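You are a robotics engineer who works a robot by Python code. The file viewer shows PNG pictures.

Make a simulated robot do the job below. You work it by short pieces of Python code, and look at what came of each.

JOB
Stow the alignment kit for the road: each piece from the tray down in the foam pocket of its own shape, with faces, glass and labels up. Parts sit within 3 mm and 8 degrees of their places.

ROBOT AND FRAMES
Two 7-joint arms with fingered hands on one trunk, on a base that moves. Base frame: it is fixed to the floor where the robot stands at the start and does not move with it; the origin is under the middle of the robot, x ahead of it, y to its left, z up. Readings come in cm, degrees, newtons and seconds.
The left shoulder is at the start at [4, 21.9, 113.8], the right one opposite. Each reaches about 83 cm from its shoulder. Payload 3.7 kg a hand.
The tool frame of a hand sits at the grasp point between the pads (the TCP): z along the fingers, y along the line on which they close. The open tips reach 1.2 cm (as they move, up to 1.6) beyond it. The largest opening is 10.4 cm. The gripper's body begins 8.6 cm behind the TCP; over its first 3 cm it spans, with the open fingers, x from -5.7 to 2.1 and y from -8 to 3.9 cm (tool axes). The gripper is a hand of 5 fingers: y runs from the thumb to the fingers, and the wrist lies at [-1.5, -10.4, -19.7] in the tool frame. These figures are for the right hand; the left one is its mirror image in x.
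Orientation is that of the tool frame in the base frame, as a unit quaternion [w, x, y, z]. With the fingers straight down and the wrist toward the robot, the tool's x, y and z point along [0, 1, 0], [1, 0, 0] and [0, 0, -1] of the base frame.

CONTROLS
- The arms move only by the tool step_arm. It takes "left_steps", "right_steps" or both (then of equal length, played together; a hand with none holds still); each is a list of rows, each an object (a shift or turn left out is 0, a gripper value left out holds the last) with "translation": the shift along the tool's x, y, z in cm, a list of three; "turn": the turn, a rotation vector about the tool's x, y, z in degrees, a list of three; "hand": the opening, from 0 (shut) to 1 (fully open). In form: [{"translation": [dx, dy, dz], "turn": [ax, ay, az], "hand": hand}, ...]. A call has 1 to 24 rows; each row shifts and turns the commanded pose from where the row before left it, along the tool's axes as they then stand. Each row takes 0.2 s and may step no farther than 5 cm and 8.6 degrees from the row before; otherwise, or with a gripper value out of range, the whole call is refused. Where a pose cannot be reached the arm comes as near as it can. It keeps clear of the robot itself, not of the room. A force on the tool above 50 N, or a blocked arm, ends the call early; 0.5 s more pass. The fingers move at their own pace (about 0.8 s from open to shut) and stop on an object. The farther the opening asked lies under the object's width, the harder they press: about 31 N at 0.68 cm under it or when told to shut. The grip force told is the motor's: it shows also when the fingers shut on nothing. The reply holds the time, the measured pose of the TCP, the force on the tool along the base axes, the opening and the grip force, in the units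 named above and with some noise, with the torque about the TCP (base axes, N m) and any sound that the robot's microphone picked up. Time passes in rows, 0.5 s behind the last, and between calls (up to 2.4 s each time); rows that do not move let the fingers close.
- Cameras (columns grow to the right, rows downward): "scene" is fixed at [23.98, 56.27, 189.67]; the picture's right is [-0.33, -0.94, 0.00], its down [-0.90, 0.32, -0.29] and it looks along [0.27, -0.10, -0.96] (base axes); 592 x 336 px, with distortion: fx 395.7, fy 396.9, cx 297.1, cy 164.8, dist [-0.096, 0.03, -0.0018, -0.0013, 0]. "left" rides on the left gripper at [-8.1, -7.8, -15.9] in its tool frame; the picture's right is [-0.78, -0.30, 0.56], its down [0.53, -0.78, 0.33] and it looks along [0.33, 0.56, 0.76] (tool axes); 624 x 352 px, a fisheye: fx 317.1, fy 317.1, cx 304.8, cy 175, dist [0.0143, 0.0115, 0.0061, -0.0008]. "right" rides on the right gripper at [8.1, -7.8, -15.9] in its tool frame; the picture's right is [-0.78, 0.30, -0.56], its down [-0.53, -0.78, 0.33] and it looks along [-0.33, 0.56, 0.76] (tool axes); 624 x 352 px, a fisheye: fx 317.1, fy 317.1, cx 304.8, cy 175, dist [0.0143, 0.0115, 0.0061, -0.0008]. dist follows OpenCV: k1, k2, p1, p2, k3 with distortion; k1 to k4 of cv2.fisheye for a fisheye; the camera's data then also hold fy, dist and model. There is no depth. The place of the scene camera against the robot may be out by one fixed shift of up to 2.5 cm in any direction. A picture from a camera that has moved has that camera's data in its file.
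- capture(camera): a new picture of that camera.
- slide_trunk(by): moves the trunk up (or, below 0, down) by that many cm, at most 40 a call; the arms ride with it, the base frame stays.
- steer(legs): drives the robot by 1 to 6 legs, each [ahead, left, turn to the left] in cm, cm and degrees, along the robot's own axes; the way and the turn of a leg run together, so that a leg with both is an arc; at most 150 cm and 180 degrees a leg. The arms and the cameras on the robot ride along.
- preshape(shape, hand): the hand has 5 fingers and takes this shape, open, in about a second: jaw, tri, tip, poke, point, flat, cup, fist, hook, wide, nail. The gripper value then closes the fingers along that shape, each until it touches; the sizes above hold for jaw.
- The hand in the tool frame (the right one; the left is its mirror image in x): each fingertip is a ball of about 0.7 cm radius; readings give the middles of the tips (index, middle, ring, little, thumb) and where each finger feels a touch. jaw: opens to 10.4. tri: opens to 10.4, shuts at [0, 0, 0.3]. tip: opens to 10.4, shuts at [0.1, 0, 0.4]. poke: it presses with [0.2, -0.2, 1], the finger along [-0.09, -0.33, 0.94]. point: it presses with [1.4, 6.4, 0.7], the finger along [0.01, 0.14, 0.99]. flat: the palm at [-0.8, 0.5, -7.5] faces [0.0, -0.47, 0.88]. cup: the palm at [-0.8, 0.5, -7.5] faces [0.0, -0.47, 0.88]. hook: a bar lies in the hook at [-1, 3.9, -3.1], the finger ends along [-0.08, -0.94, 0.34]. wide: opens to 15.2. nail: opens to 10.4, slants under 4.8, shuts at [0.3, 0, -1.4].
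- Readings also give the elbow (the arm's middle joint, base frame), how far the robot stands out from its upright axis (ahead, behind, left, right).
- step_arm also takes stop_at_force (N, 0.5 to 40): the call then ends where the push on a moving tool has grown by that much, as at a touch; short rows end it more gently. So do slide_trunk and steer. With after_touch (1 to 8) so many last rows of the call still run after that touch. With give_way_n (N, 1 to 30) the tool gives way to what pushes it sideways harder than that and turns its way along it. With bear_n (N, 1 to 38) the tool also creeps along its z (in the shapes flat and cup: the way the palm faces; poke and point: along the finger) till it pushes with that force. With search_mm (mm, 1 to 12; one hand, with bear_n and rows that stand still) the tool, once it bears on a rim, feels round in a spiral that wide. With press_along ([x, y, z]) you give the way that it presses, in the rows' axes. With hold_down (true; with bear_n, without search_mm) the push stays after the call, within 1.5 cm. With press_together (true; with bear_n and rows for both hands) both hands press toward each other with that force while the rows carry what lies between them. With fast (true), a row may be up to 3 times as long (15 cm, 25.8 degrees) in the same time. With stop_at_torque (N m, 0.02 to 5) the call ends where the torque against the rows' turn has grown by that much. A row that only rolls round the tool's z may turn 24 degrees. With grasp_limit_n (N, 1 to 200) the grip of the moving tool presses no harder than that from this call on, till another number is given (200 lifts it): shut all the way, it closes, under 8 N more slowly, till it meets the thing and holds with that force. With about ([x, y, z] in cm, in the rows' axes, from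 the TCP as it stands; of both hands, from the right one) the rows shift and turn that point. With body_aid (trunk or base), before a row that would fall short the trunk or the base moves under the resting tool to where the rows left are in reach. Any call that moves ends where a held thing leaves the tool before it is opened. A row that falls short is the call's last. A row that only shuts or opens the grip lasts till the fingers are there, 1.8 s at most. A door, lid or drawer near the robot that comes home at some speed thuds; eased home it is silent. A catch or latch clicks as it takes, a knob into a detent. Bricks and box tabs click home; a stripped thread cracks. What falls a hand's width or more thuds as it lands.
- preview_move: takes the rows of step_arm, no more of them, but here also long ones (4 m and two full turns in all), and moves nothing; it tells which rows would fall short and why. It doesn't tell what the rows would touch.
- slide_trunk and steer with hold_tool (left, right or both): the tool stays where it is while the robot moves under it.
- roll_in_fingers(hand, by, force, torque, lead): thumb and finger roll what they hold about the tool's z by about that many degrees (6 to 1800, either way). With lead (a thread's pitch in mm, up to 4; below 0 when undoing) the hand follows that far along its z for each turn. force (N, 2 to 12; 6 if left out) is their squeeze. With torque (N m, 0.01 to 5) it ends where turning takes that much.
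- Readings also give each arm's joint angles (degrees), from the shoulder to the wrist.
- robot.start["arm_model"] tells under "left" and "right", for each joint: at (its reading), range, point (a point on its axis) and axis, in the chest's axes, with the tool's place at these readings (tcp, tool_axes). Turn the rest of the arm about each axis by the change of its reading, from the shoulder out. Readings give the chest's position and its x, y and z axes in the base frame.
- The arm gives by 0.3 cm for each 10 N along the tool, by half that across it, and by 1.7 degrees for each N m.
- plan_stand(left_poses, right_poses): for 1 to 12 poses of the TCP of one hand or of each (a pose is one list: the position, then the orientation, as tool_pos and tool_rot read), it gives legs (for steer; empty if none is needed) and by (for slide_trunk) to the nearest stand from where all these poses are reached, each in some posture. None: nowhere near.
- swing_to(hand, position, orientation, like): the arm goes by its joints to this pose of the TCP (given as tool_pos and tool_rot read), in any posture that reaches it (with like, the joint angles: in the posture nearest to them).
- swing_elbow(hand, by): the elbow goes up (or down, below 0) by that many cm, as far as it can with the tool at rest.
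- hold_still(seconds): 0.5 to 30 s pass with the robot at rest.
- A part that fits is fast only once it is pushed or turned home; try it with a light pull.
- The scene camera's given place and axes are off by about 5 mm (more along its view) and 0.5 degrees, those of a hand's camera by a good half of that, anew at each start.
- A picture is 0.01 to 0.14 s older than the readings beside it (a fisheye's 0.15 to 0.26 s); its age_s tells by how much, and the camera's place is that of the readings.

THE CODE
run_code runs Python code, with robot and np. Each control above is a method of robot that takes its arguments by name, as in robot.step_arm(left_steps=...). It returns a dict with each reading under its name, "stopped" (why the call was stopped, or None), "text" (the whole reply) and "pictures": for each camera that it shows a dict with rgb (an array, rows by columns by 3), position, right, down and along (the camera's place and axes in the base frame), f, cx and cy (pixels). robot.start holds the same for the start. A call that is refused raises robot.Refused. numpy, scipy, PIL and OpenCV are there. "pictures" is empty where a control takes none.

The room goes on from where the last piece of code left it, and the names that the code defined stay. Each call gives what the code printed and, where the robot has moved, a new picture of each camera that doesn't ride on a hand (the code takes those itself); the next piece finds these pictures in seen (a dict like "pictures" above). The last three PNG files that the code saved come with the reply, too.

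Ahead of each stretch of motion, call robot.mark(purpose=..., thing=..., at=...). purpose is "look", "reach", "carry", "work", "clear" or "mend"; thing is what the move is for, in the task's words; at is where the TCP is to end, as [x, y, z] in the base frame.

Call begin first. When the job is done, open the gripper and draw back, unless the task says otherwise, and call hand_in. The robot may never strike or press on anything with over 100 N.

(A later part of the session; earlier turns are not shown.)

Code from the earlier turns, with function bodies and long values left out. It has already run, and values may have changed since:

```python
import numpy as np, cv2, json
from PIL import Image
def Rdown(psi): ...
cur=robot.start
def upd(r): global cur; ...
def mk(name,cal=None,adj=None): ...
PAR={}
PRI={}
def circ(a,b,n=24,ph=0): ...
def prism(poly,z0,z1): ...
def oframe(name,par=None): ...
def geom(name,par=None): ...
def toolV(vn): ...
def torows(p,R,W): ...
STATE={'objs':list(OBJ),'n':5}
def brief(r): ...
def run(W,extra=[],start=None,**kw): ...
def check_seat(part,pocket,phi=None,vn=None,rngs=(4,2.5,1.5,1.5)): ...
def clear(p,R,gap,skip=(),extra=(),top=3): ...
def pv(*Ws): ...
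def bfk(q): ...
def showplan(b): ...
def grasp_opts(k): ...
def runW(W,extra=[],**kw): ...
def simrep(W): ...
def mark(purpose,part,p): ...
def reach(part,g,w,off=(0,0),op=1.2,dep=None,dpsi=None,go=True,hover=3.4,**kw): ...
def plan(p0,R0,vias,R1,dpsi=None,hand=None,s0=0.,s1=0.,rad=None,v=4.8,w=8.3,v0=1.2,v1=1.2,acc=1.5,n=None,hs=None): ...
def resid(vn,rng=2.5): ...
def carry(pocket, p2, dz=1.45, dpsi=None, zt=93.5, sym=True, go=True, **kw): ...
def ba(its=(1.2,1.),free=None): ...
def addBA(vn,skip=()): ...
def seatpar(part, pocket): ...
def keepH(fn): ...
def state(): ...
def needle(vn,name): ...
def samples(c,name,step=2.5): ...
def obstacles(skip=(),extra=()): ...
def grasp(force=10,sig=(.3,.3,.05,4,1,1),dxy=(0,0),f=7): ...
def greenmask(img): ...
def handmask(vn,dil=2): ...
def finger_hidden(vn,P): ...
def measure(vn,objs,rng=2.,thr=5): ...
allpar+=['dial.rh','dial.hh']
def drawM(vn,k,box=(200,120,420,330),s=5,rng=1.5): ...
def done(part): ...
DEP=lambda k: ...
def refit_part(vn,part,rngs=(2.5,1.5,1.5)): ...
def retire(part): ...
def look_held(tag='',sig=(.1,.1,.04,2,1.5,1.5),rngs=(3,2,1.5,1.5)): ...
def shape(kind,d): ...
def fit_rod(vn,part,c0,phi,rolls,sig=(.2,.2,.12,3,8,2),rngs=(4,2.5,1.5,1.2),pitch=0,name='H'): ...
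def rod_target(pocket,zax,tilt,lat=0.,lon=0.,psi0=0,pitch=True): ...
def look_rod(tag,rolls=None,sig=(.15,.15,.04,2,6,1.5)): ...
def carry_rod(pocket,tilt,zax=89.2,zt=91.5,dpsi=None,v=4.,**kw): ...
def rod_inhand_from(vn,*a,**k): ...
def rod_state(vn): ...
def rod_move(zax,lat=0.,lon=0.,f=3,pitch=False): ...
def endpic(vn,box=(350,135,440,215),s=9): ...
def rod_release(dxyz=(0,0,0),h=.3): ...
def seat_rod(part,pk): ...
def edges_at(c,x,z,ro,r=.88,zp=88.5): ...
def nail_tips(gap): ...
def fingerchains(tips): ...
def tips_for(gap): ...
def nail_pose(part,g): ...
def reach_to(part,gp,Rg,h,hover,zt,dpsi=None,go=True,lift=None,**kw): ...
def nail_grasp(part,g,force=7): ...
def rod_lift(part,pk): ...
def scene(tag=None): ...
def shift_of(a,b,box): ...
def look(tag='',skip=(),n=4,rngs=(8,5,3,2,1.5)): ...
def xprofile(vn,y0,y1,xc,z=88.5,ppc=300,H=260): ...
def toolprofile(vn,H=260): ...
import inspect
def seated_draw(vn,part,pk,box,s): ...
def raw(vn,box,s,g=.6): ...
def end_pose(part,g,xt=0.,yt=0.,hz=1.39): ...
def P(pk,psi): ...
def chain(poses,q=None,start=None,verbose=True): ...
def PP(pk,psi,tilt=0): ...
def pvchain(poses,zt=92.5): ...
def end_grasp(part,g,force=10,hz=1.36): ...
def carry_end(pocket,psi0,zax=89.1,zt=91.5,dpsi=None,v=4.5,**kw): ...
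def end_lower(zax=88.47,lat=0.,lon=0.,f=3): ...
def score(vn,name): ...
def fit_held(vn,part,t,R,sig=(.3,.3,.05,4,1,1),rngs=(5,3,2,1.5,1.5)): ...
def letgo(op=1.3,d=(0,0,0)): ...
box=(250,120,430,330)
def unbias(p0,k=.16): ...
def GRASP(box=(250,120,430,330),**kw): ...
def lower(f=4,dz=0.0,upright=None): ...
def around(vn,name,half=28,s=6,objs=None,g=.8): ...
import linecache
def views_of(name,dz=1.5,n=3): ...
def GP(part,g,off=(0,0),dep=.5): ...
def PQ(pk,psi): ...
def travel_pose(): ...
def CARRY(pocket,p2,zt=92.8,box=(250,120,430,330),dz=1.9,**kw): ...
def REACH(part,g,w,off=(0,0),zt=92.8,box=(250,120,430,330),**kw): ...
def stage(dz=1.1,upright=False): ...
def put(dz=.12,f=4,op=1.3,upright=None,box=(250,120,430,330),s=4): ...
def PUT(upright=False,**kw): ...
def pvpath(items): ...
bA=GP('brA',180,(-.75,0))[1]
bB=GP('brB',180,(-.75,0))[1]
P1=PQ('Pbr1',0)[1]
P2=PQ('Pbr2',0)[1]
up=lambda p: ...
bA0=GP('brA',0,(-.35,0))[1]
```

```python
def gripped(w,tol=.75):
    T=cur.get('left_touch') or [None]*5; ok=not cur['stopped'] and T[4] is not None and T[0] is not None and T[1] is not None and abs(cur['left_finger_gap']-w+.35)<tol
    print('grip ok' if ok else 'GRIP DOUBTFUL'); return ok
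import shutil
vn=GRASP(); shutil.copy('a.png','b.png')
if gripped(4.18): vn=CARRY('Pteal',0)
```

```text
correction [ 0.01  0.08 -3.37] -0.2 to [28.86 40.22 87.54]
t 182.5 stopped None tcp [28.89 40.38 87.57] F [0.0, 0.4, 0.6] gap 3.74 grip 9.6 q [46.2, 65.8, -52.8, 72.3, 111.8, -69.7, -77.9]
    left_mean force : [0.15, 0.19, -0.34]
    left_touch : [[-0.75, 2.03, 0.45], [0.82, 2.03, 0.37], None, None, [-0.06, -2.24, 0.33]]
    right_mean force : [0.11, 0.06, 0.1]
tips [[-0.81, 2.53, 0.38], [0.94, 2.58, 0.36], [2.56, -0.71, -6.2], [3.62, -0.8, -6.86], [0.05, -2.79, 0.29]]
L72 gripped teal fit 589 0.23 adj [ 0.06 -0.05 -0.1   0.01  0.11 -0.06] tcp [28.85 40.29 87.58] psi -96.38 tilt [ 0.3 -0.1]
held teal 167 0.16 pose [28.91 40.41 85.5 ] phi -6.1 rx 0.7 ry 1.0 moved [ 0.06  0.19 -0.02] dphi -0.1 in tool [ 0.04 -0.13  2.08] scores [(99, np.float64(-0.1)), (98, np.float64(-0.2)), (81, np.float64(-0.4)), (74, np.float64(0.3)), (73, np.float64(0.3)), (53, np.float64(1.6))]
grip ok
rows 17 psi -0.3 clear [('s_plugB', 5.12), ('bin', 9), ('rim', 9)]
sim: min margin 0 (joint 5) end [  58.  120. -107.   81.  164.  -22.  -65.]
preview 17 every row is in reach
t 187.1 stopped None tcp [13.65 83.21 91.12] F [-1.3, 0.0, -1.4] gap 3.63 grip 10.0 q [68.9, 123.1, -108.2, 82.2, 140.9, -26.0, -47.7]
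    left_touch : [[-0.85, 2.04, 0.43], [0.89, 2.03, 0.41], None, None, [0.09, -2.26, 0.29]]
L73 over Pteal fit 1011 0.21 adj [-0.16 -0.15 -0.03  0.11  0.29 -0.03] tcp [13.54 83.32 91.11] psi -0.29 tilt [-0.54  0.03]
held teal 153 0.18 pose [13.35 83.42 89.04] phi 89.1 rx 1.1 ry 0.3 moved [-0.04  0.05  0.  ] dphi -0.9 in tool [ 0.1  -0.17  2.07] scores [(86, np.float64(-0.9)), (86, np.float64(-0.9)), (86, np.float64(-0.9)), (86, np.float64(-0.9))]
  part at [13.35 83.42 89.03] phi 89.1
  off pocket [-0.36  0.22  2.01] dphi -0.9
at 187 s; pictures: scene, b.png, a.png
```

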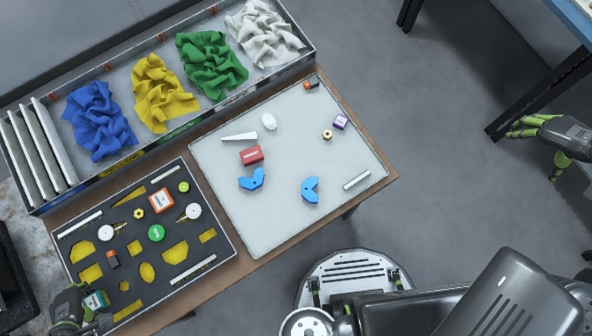

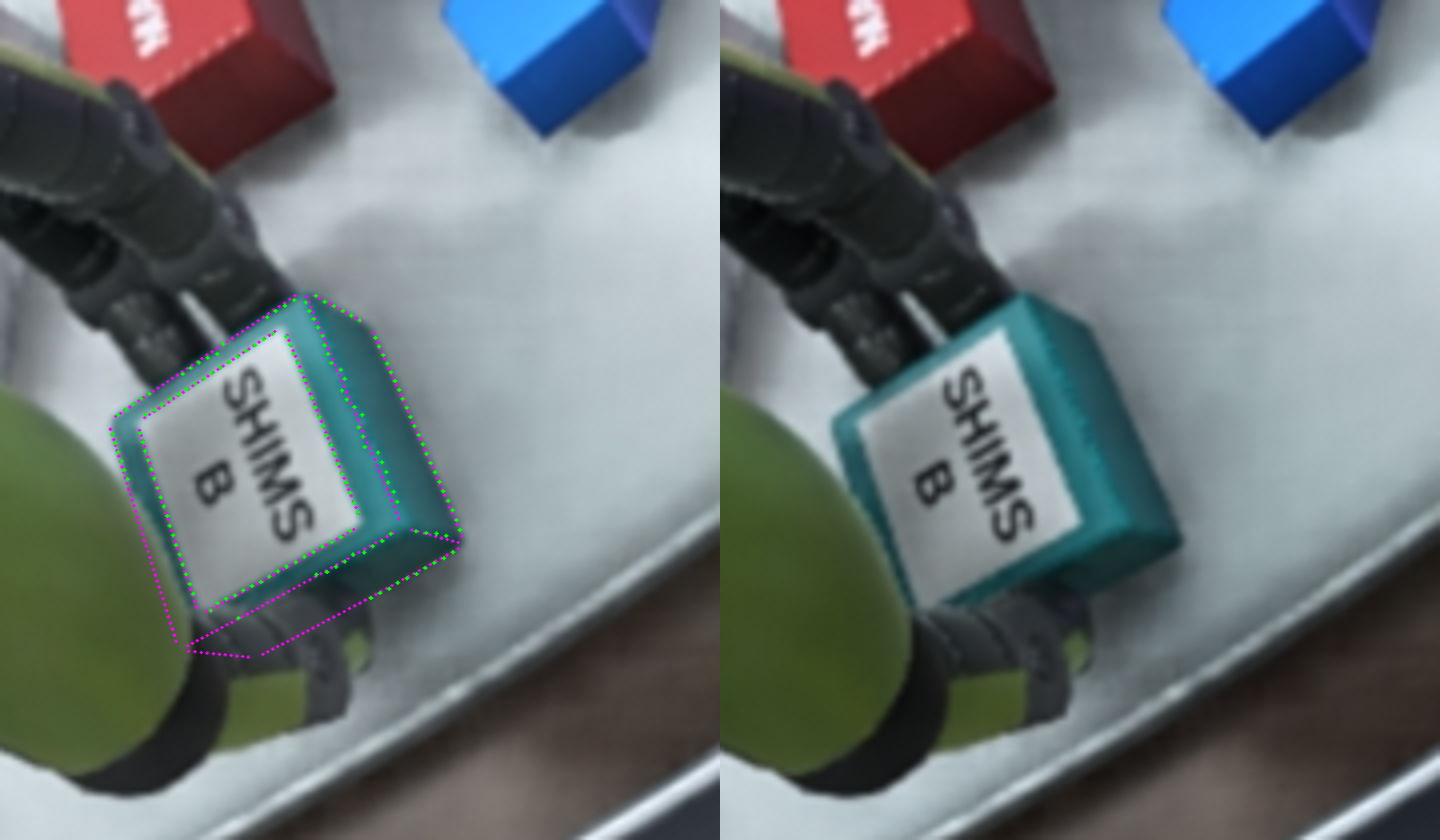

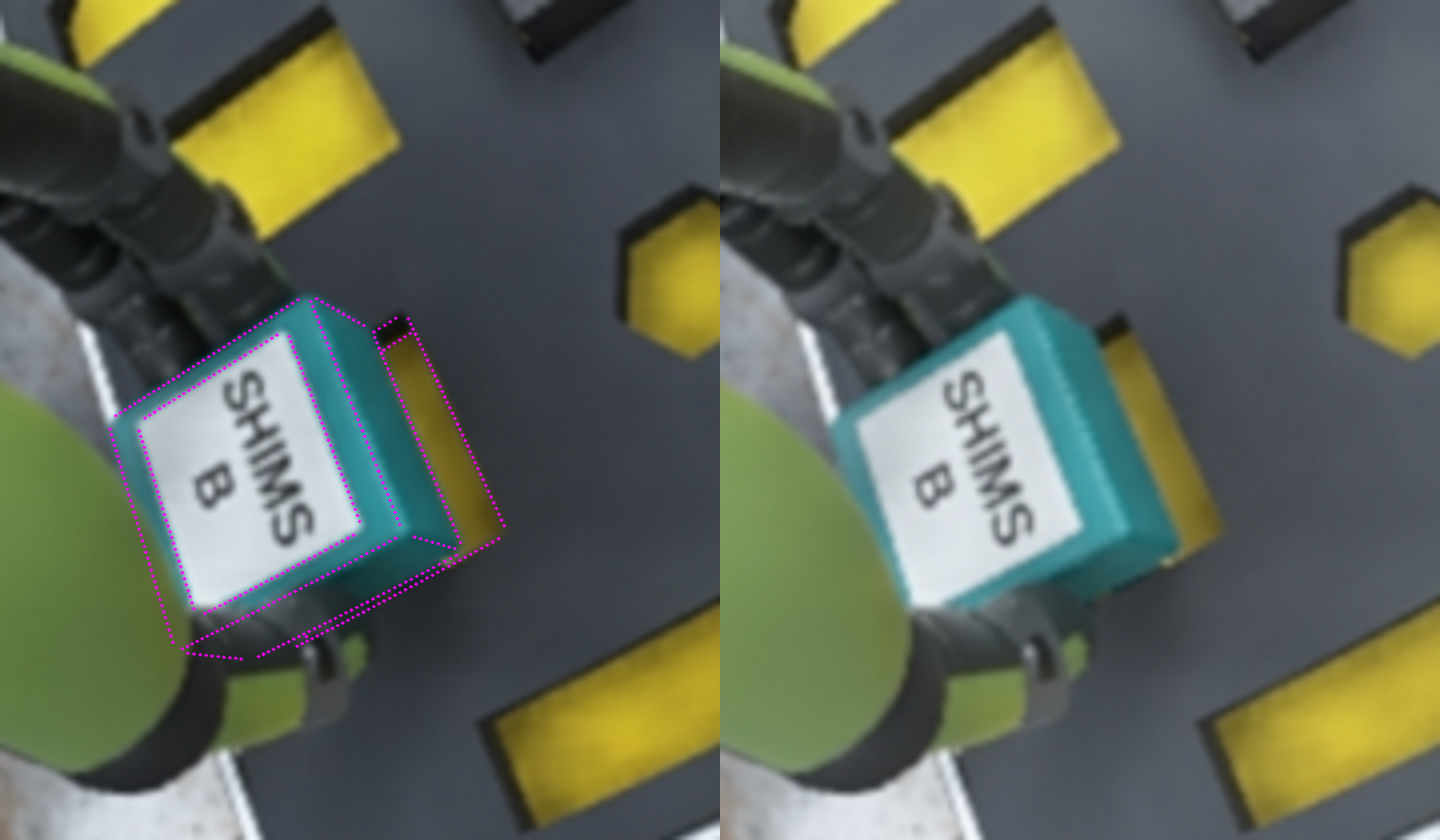

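```python
vn=PUT()
```

```text
stage shift [ 0.3  -0.1  -0.91] turn [-0.01 -0.52  0.87]
t 188.1 stopped None tcp [14.09 83.05 90.03] F [-0.4, -0.6, -0.7] gap 3.63 grip 9.7 q [70.4, 122.3, -110.2, 82.0, 141.1, -23.9, -47.6]
    left_touch : [[-0.87, 2.04, 0.45], [0.82, 2.02, 0.43], None, None, [0.08, -2.27, 0.25]]
L74 just over Pteal fit 1013 0.2 adj [-0.12 -0.06  0.08  0.18  0.04 -0.01] tcp [14.01 83.16 90.22] psi 0.54 tilt [0.24 0.04]
held teal 153 0.2 pose [13.85 83.24 88.16] phi 89.8 rx 0.3 ry 0.5 moved [-0.   -0.01  0.01] dphi -0.1 in tool [ 0.08 -0.17  2.06] scores [(87, np.float64(-0.1)), (87, np.float64(-0.1)), (87, np.float64(-0.1)), (87, np.float64(-0.1))]
  part at [13.85 83.24 88.16] phi 89.8
  off pocket [0.14 0.04 1.14] dphi -0.1
shift [-0.13 -0.03 -1.02] turn [-0.05  0.24  0.14] to z 89.20, left over floor 0.12
t 189.7 stopped None tcp [13.95 83.09 89.26] F [0.5, 1.0, 0.4] gap 3.58 grip 9.9 q [74.3, 122.1, -112.9, 81.5, 137.6, -23.6, -45.5]
    left_touch : [[-0.8, 1.88, 0.43], [0.87, 1.94, 0.38], None, None, [-0.03, -2.44, 0.37]]
L75 down in Pteal fit 983 0.21 adj [-0.1  -0.02  0.2   0.21  0.23 -0.04] tcp [13.87 83.13 89.25] psi 1.06 tilt [0.22 0.01]
held teal 113 0.2 pose [13.69 83.23 87.18] phi 90.3 rx 0.4 ry 0.2 moved [-0.03  0.01 -0.  ] dphi -0.1 in tool [ 0.09 -0.19  2.07] scores [(69, np.float64(-0.1)), (69, np.float64(-0.1)), (69, np.float64(-0.1)), (69, np.float64(-0.1))]
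  part at [13.69 83.23 87.18] phi 90.3
  off pocket [-0.03  0.02  0.16] dphi 0.3
t 191.2 stopped None tcp [13.91 83.07 89.03] F [-3.4, -0.7, 0.6] gap 4.77 grip 0.0 q [74.2, 122.1, -113.0, 81.6, 137.6, -23.6, -45.5]
    left_mean force : [-0.07, -0.25, 0.72]
    left_touch : [None, None, None, None, [-0.12, -2.21, 0.31]]
    right_mean force : [0.15, -0.22, 0.04]
tips [[-0.88, 3.11, 0.4], [0.83, 2.95, 0.25], [2.44, -0.65, -5.83], [3.55, -0.82, -6.46], [-0.05, -2.79, 0.21]]
L76 seated teal fit 948 0.2 adj [-0.11 -0.01  0.07  0.2   0.31 -0.05] tcp [13.79 83.11 89.11] psi 1.05 tilt [0.14 0.03]
SEAT teal 107 0.29 offset [ 0.06 -0.04  0.08] dphi -0.2 rx 1.1 ry 0.3 sd [0.07 0.06 0.1  0.4  0.83 0.67]
at 191 s; pictures: scene, a.png
```

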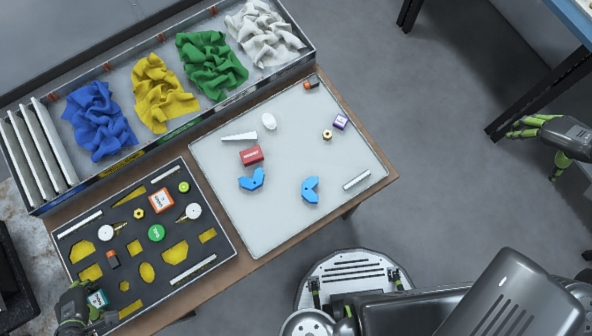

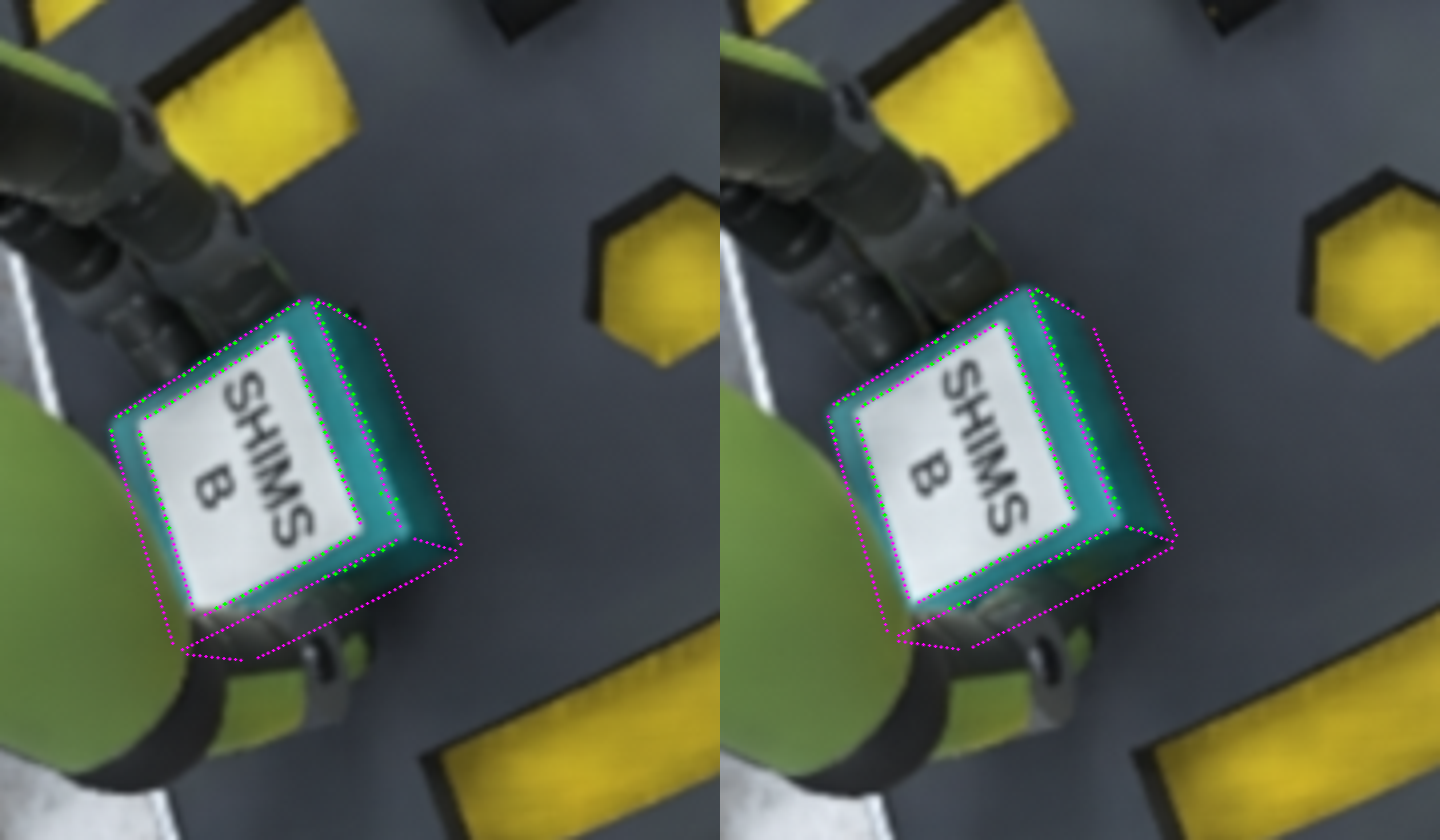

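```python
vn=check_seat('teal','Pteal',90); r=robot.capture(camera='left'); print(r['text'][:1500]); Image.fromarray(np.hstack([drawM(vn,'s_teal',box,4),raw(vn,box,4,.8)])).save('a.png')
```

```text
L77 seated teal fit 1056 0.2 adj [-0.11 -0.01  0.08  0.2   0.31 -0.05] tcp [13.79 83.11 89.11] psi 1.05 tilt [0.14 0.02]
SEAT teal 106 0.28 offset [ 0.06 -0.03  0.07] dphi -0.3 rx 1.1 ry 0.3 sd [0.07 0.07 0.1  0.4  0.84 0.68]
taken
at 191 s; pictures: a.png
```

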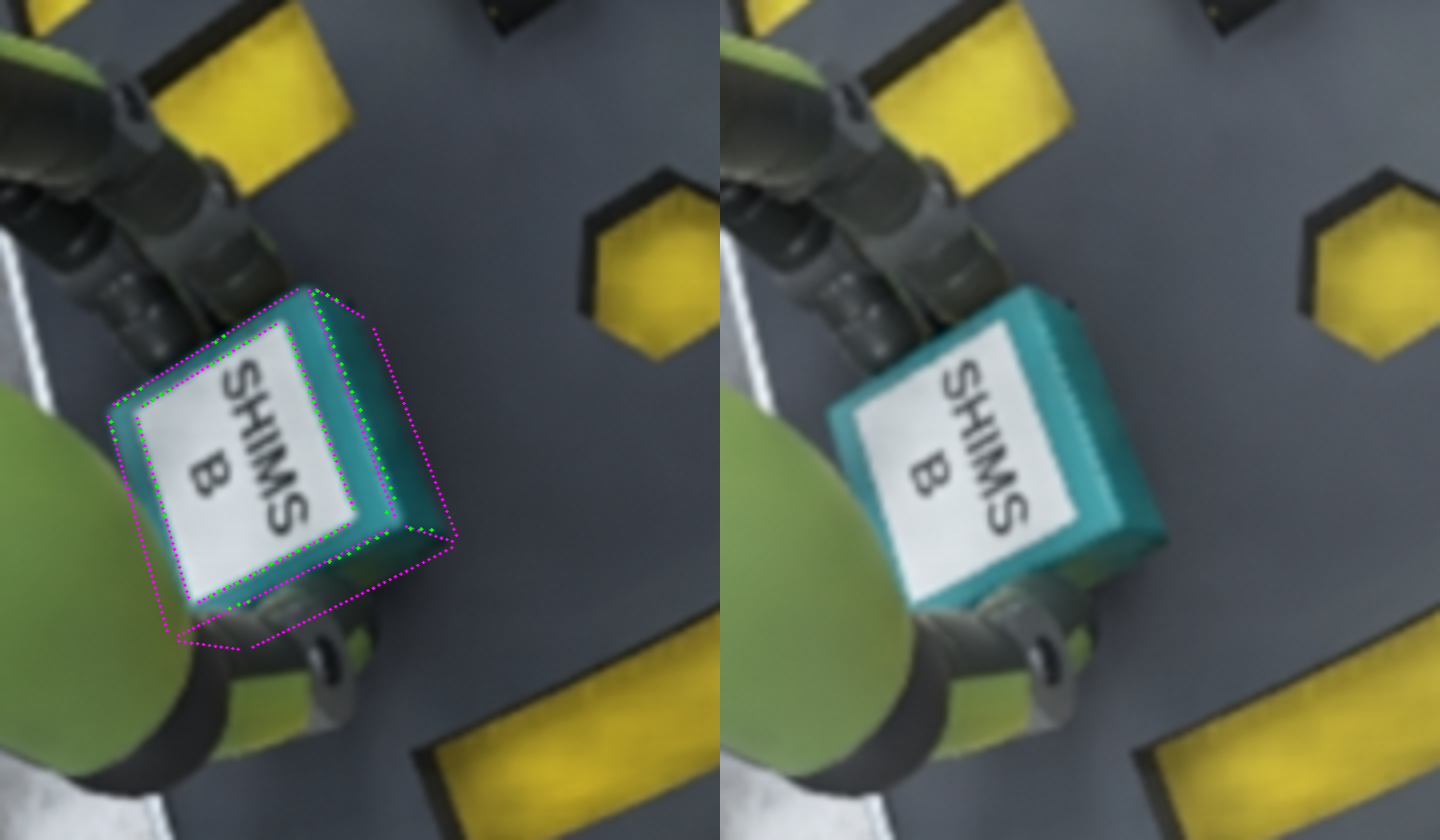

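```python
r=upd(robot.hold_still(seconds=.5)); brief(r); print(r['left_fingertips'],r.get('left_touch'))
vn=check_seat('teal','Pteal',90); Image.fromarray(np.hstack([drawM(vn,'s_teal',box,4),raw(vn,box,4,.8)])).save('a.png')
```

```text
t 191.9 stopped None tcp [13.94 83.06 89.07] F [1.0, -0.4, 0.1] gap 5.64 grip 0.0 q [74.3, 122.1, -113.0, 81.6, 137.6, -23.5, -45.5]
    left_mean force : [0.13, 0.1, 0.23]
    right_mean force : [0.57, 0.05, 0.14]
[[-0.88, 3.53, 0.34], [0.94, 3.48, 0.38], [2.45, -0.75, -5.45], [3.65, -0.77, -6.17], [0.01, -3.7, 0.3]] None
L78 seated teal fit 1083 0.2 adj [-0.03 -0.04  0.11  0.21  0.23 -0.07] tcp [13.96 83.07 89.13] psi 1.00 tilt [0.19 0.03]
SEAT teal 141 0.24 offset [ 0.05 -0.05  0.1 ] dphi -0.2 rx 0.9 ry 0.4 sd [0.07 0.06 0.1  0.35 0.77 0.58]
at 192 s; pictures: scene, a.png
```

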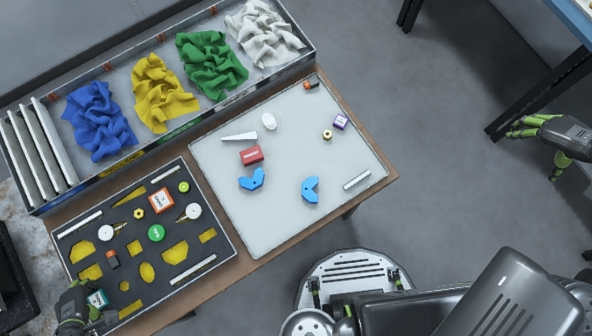

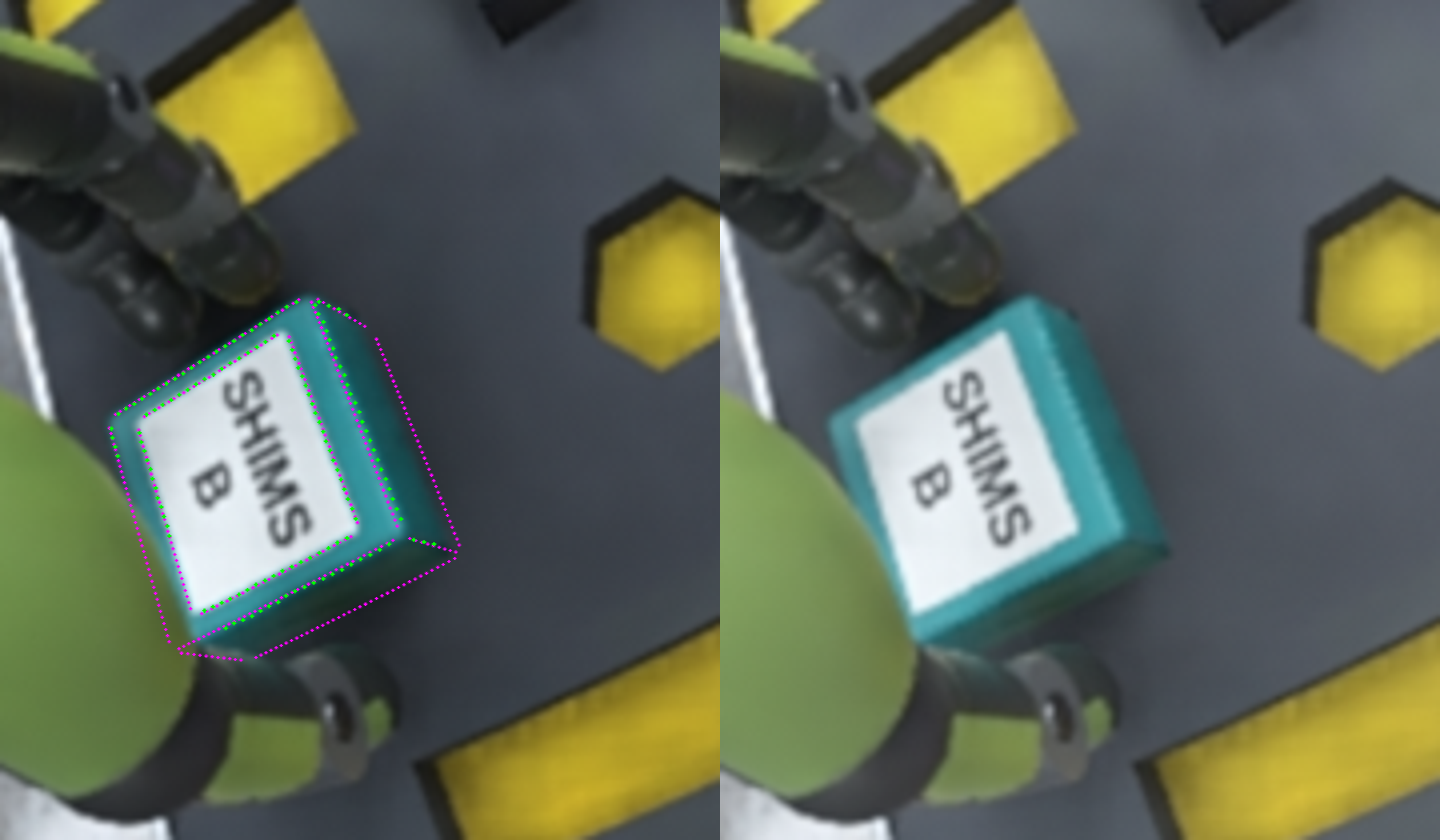

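```python
done('teal')
def letgo(op=1.3,d=(0,0,0)):
    part=STATE['part']; pl=STATE['pl']; p,R=STATE['pose']; h=(STATE['g']['w']+op)/10.25; STATE['hand']=h
    mark('clear',part,p+[0,0,3])
    r=run([(p+d,R,None),(p+d,R,None)] if np.any(d) else [],extra=[{'hand':h},{}]); print('tips',r['left_fingertips'])
    if r.get('left_touch') and r['left_finger_gap']<h*10.25-.3: r=upd(robot.hold_still(seconds=.5)); brief(r); print('tips',r['left_fingertips'])
    vn=check_seat(part,pl['pocket'],pl['phi']); STATE['seat'][part]=pl['pocket']; return vn
vn=REACH('brB',0,3.7,(-.35,0),op=1.1)
```

```text
rows 15 psi -2.1 clear [('magnet', 0.42), ('wedge', 7.45), ('rim', 7.78)]
sim: min margin 0 (joint 5) end [-57. 147.  -8. 129. 164.  46.   5.]
preview 16 left hand would fall short: row 10, 11, 12, 13 (row 10: joint 2, 5 at its end (1 is at the shoulder); short by 3.1 cm and 0.0 degrees; another posture of the arm reaches the last pose; with body_aid the robot looks for a place from which the rows are in reach)
at 192 s; pictures: scene
```

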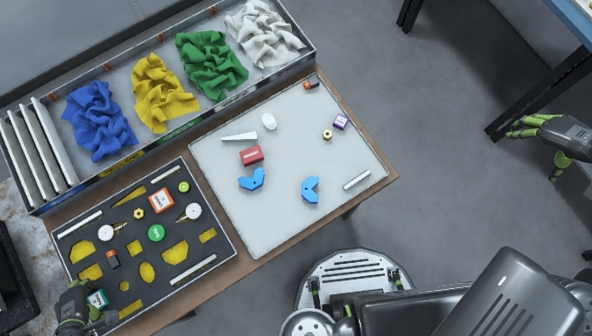

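```python
def arcplan(p,R,tg,Rg,zt,bulge=0.,hand=None,dpsi=None,s0=2.,v0=1.,**kw):
    a=np.r_[p[:2],zt]; b=np.r_[tg[:2],zt]; L=np.linalg.norm(b-a)
    if not bulge: return plan(p,R,[a,b,tg],Rg,dpsi=dpsi,hand=hand,s0=s0,s1=1.,rad=[(2.5,4),(4,2.5)],v0=v0,**kw)
    n=np.array([-(b-a)[1],(b-a)[0],0])/L; n*=np.sign(n[0]); m=(a+b)/2+2*bulge*n
    return plan(p,R,[a,m,b,tg],Rg,dpsi=dpsi,hand=hand,s0=s0,s1=1.,rad=[(2.5,4),(L,L),(4,2.5)],v0=v0,**kw)
travel_pose(); p,R=STATE['pose']
for nm,(k,gp,Rg,_),bs in(('brB0',GP('brB',0,(-.35,0)),(2,4,6)),('brA0',GP('brA',0,(-.35,0)),(0,)),('mirror',GP('mirror',-90),(0,)),('nutA',GP('nutA',30),(0,)),('plugA',GP('plugA',-90,(-.6,0)),(0,))):
    for b in bs:
        W=arcplan(p,R,gp+[0,0,3.4],Rg,92.8,b); print(nm,b,len(W),end=' '); pv(W,[(gp,Rg,None)]); simrep(W)
```

```text
brB0 2 15 preview 16 every row is in reach
sim: min margin 0 (joint 5) end [-50. 147. -10. 132. 164.  42.   7.]
brB0 4 15 preview 16 every row is in reach
sim: min margin 0 (joint 5) end [-50. 147. -10. 132. 164.  42.   7.]
brB0 6 15 preview 16 every row is in reach
sim: min margin 0 (joint 2) end [-50. 147. -11. 132. 164.  42.   8.]
brA0 0 21 preview 22 every row is in reach
sim: min margin 20 (joint 2) end [ 75.  61. -92. 110. 110. -56. -60.]
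mirror 0 18 preview 19 every row is in reach
sim: min margin 23 (joint 2) end [ 70.  45. -75.  63. 108. -61. -57.]
nutA 0 20 preview 21 every row is in reach
sim: min margin 0 (joint 2) end [-59. 147.  13. 108. 164.  20. -20.]
plugA 0 21 preview 22 every row is in reach
sim: min margin 0 (joint 5) end [-66. 147. -10. 104. 164.  24.  53.]
at 192 s; pictures: scene
```

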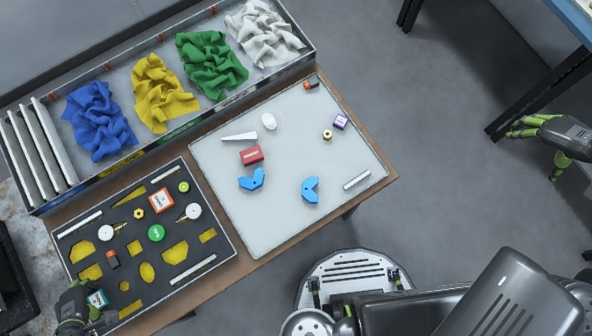

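```python
vn=REACH('mirror',-90,3.4,dep=.45,op=1.1)
```

```text
rows 18 psi -91.2 clear [('wedge', 0.48), ('bin', 4.55), ('magnet', 4.58)]
sim: min margin 23 (joint 2) end [ 67.  43. -75.  60. 108. -59. -61.]
preview 19 every row is in reach
t 196.8 stopped None tcp [32.14 22.02 90.5 ] F [0.6, 1.0, 0.6] gap 4.66 grip 0.0 q [64.5, 44.6, -64.4, 65.8, 100.6, -65.4, -54.6]
L79 over mirror fit 576 0.36 adj [ 0.07 -0.05 -0.02  0.02  0.13  0.06] tcp [32.02 21.91 90.47] psi -91.29 tilt [-0.56 -0.05]
refit mirror 83 0.7 [-0.05  0.01  1.33]
tips [[-0.91, 3.02, 0.38], [0.97, 3.0, 0.41], [2.45, -0.75, -5.45], [3.65, -0.77, -6.17], [0.01, -3.08, 0.36]]
at 197 s; pictures: scene, a.png
```

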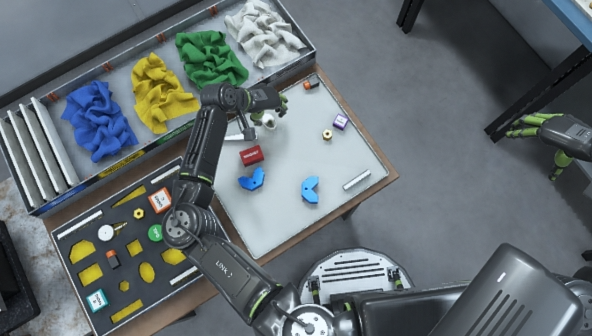

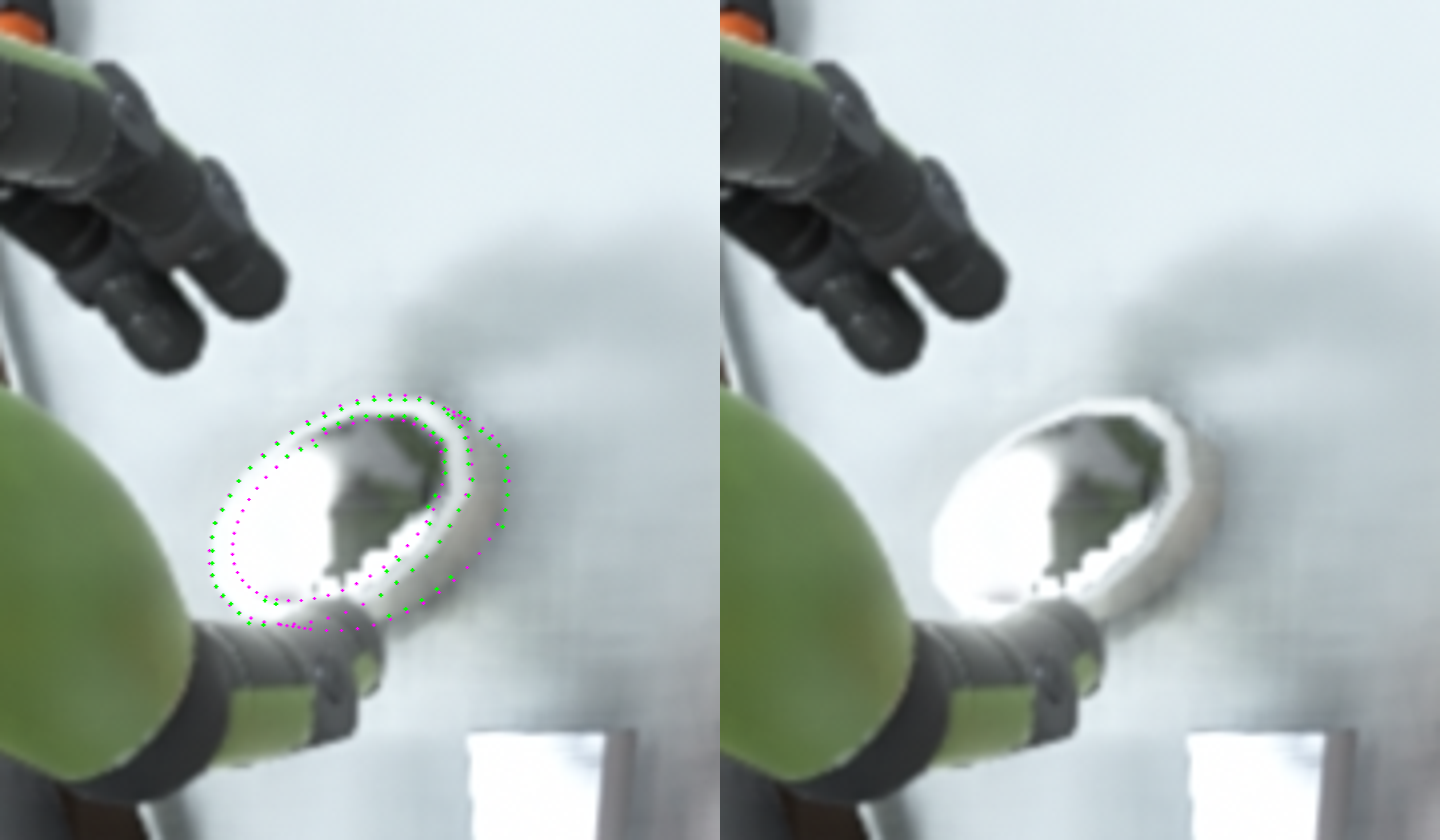

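```python
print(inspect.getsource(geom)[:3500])
def rect(vn,k,hx,hy,ppc=70,g=1.,z=None):
    t,Rk,d=oframe(k); c=mk(vn); X,Y=np.meshgrid(np.arange(-hx,hx,1/ppc),np.arange(-hy,hy,1/ppc)); Q=np.stack([X,-Y,np.full_like(X,d['h'] if z is None else z)],-1)@Rk.T+t; uv=c.proj(Q).astype(np.float32)
    return np.clip((np.maximum(cv2.remap(c.img,uv[...,0],uv[...,1],cv2.INTER_CUBIC),0)/255)**g*255,0,255).astype(np.uint8).copy()
a=rect('L79','mirror',3.4,2.4,g=2.2); b=rect('L67','Pmirror',3.4,2.4,g=.6); c=rect('L69','Pmirror',3.4,2.4,g=.6)
for im,A,B in((a,2.75,1.77),(b,2.9,1.9),(c,2.9,1.9)):
    for th in np.radians(np.arange(0,360,30)): cv2.circle(im,(int((3.4+A*np.cos(th))*70),int((2.4+B*np.sin(th))*70)),2,(255,0,0),-1)
Image.fromarray(np.hstack([a,b,c])).save('a.png')
```

```text
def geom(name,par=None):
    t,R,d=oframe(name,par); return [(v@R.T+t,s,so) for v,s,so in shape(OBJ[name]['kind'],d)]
at 197 s; pictures: a.png
```

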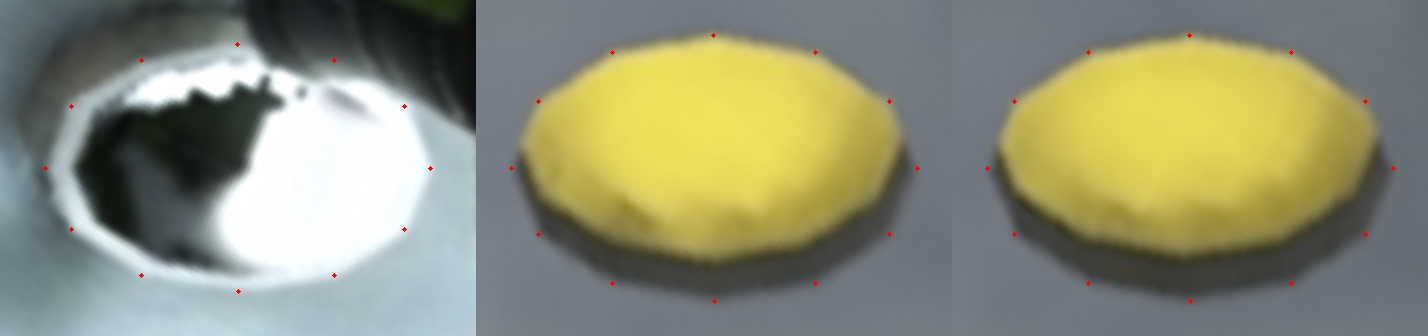

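```python
rectify=rect
defs=[(fn,l) for fn,v in linecache.cache.items() if fn.startswith('code') and len(v)>2 for l in v[2] if l.startswith('def rect(') or l.startswith('rect=')]
print(defs)
exec([l for fn,l in defs if 'vn' not in l][-1]); print(rect(2,4))
# did I shadow any other helper in this context?
import re,collections
D=collections.defaultdict(list)
for fn,v in linecache.cache.items():
    if fn.startswith('code') and len(v)>2:
        for l in v[2]:
            m=re.match(r'def (\w+)\(',l)
            if m: D[m.group(1)].append(int(fn[4:]))
print({k:v for k,v in D.items() if len(v)>1 and max(v)>=77})
print([k for k in D if not callable(globals().get(k))])
```

```text
[('code14', 'def rect(l,w): return np.array([[l,w],[-l,w],[-l,-w],[l,-w]])/2\n'), ('code133', 'def rect(vn,k,hx,hy,ppc=70,g=1.,z=None):\n')]
[[ 1.  2.]
 [-1.  2.]
 [-1. -2.]
 [ 1. -2.]]
{'rect': [14, 133], 'fit_held': [22, 47, 99], 'lower': [23, 41, 111], 'letgo': [42, 102, 130], 'put': [50, 119], 'CARRY': [105, 119], 'REACH': [105, 119], 'PUT': [106, 119]}
[]
at 197 s; pictures: none, as the robot has not moved
```

```python
_sh4=shape
def shape(kind,d):
    if kind=='mirror': return [(prism(circ(d['a'],d['b'],12),0,d['h']),0,1),(prism(circ(d['ai'],d['bi'],12),d['h'],d['h']+.01),0,0)]
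    if kind=='p_ell': return [(prism(circ(d['a'],d['b'],12),0,d['h']),0,0)]
    return _sh4(kind,d)
print(circ(2,1,12)[:4])
PAR['Pmirror.a']=2.87; PAR['Pmirror.b']=1.88; PAR['mirror.ai']=2.3; PAR['mirror.bi']=1.45
for k in('a','b','ai','bi'): PRI['mirror.'+k]=(PAR['mirror.'+k],.2)
for k in('a','b'): PRI['Pmirror.'+k]=(PAR['Pmirror.'+k],.2)
print([n for n in allpar if 'mirror' in n])
ba(its=(1.5,1.)); print(oframe('mirror')[2],oframe('Pmirror')[2]); resid('L79'); resid('L67')
vv=views_of('mirror',1.7,3); print(vv)
Image.fromarray(np.hstack([around(v,'mirror',48,4,g=2) for v in ['L79']+[x[1] for x in vv[:2]]])).save('a.png')
```

```text
[[2.   0.  ]
 [1.73 0.5 ]
 [1.   0.87]
 [0.   1.  ]]
['mirror.x', 'mirror.y', 'mirror.phi', 'mirror.a', 'mirror.b', 'mirror.h', 'mirror.ai', 'mirror.bi', 'Pmirror.x', 'Pmirror.y', 'Pmirror.phi', 'Pmirror.a', 'Pmirror.b']
BA (44636, 0.19683385111633975) [-0.3  -0.19  0.04 -0.11  0.42  0.28] tray 85.51 foam 87.02 +0.83
{'x': np.float64(32.35165383712568), 'y': np.float64(22.072844196138984), 'phi': np.float64(-0.5052981549202851), 'z': np.float64(85.50570078627227), 'a': np.float64(2.795009062953598), 'b': np.float64(1.7899991792825696), 'h': np.float64(1.7159231613691786), 'ai': np.float64(2.3336677148589953), 'bi': np.float64(1.4786066185976863)} {'x': np.float64(13.686689485481377), 'y': np.float64(69.69563966669132), 'phi': np.float64(-0.0035592478806022758), 'z': np.float64(87.02142233002873), 'a': np.float64(2.881667459048326), 'b': np.float64(1.8760268429011722), 'h': np.float64(0.8327945376008894)}
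L79 purple 103 0.29; magnet 76 0.32; wedge 70 0.30; nutA 66 0.30; brA 121 0.26; brB 95 0.41; plugA 37 0.29; trayrim 37 0.68; mirror 104 0.32
L67 teal 70 0.43; magnet 41 0.40; mirror 29 0.48; wedge 53 0.31; brB 24 0.30; plugA 18 0.50; Pshort2 168 0.09; Pbr1 28 0.13; Pbr2 79 0.09; Phex2 59 0.13; Pteal 28 0.14; Ppurple 31 0.13; Pmagnet 67 0.05; Pmirror 83 0.08; Pplug1 26 0.09; Pplug2 32 0.06; s_level 52 0.51; case 112 0.50; s_tape 27 0.27; trayrim 115 0.44; s_dialB 59 0.29; s_rodLB 54 0.51; s_rodLA 23 0.76; s_rodSB 17 0.33; s_orange 44 0.19; H 152 1.02
[(np.float64(36.1), 'L12'), (np.float64(36.1), 'L13'), (np.float64(58.7), 'L2')]
at 197 s; pictures: a.png
```

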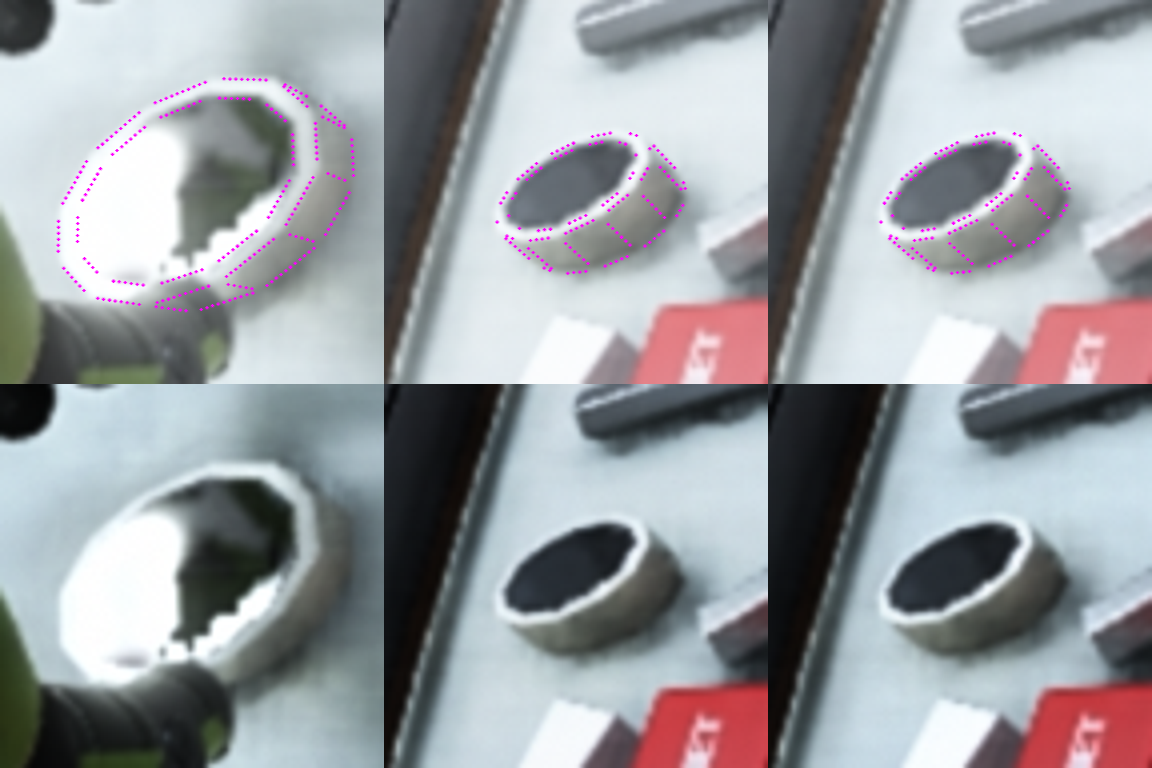

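```python
t,R=toolV('L79'); STATE['pose']=(t-STATE['over'],R); vn=GRASP(); gripped(3.4)
```

```text
correction [ 0.38  0.05 -3.35] 0.8 to [32.35 22.07 87.15]
t 200.1 stopped None tcp [32.59 22.03 87.19] F [0.0, -0.3, -0.1] gap 3.17 grip 10.0 q [61.5, 42.8, -64.1, 62.2, 99.8, -62.6, -58.0]
    left_mean force : [-0.1, -0.29, 0.19]
    left_touch : [[-0.72, 1.67, 0.38], [0.74, 1.71, 0.37], None, None, [0.06, -1.81, 0.27]]
    right_mean force : [-0.31, 0.14, -0.18]
tips [[-0.87, 2.23, 0.39], [0.89, 2.17, 0.36], [2.53, -0.69, -5.93], [3.6, -0.71, -6.56], [-0.04, -2.25, 0.21]]
L80 gripped mirror fit 585 0.36 adj [-0.06  0.07 -0.01 -0.07  0.09 -0.04] tcp [32.4  22.09 87.15] psi -90.80 tilt [0.13 0.03]
held mirror 96 0.34 pose [32.36 22.11 85.51] phi 0.7 rx -0.3 ry 0.2 moved [0.01 0.04 0.01] dphi 1.2 in tool [-0.05 -0.01  1.64] scores [(39, np.float64(1.2)), (39, np.float64(1.2)), (39, np.float64(1.3)), (39, np.float64(1.0)), (39, np.float64(1.2)), (36, np.float64(0.4))]
grip ok
at 200 s; pictures: scene, a.png
```

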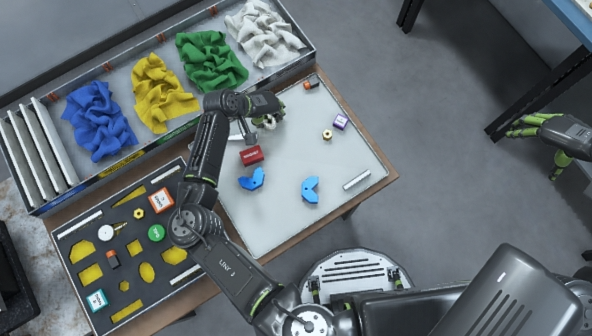

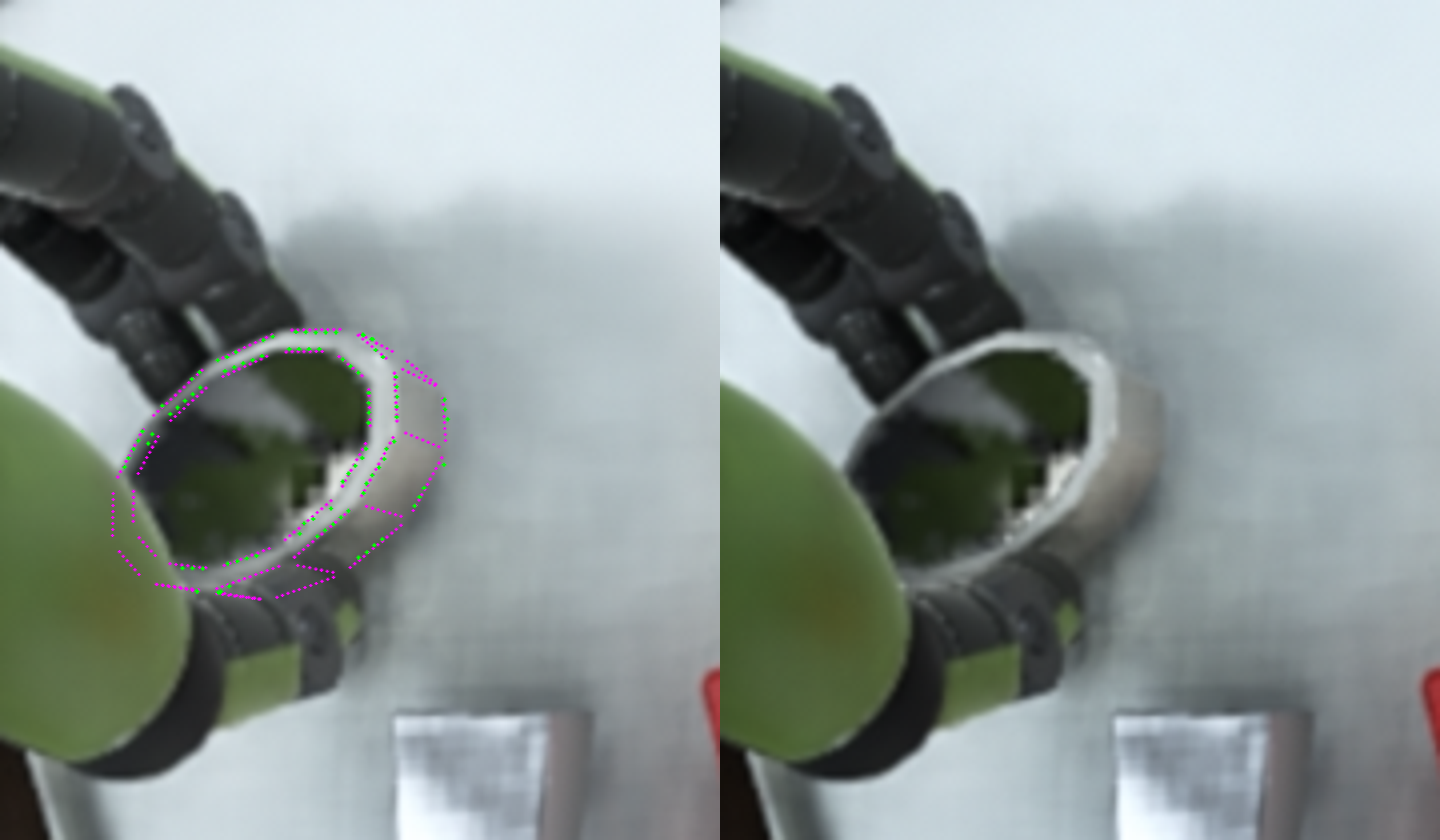

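```python
vn=CARRY('Pmirror',-90)
```

```text
rows 16 psi -91.5 clear [('s_rodLB', 3.27), ('s_plugB', 4.23), ('s_tape', 4.25)]
sim: min margin 7 (joint 5) end [  41.  105.  -85.   72.  157.  -72. -125.]
preview 16 every row is in reach
t 204.2 stopped None tcp [13.76 69.63 90.47] F [-0.4, -0.4, 0.4] gap 3.0 grip 10.3 q [46.4, 105.3, -88.4, 72.7, 153.6, -71.5, -122.9]
    left_touch : [[-0.78, 1.54, 0.39], [0.83, 1.7, 0.45], None, None, [0.12, -1.9, 0.32]]
L81 over Pmirror fit 848 0.21 adj [-0.15  0.07  0.02  0.03 -0.02 -0.03] tcp [13.63 69.76 90.52] psi -91.24 tilt [0.03 0.14]
held mirror 107 0.31 pose [13.61 69.86 88.89] phi -1.5 rx 0.8 ry -1.1 moved [0.03 0.08 0.  ] dphi -1.7 in tool [-0.02 -0.1   1.63] scores [(59, np.float64(-1.7)), (59, np.float64(-1.7)), (59, np.float64(-1.4)), (59, np.float64(-1.6))]
  part at [13.61 69.86 88.89] phi -1.5
  off pocket [-0.08  0.16  1.87] dphi -1.5
at 204 s; pictures: scene, a.png
```

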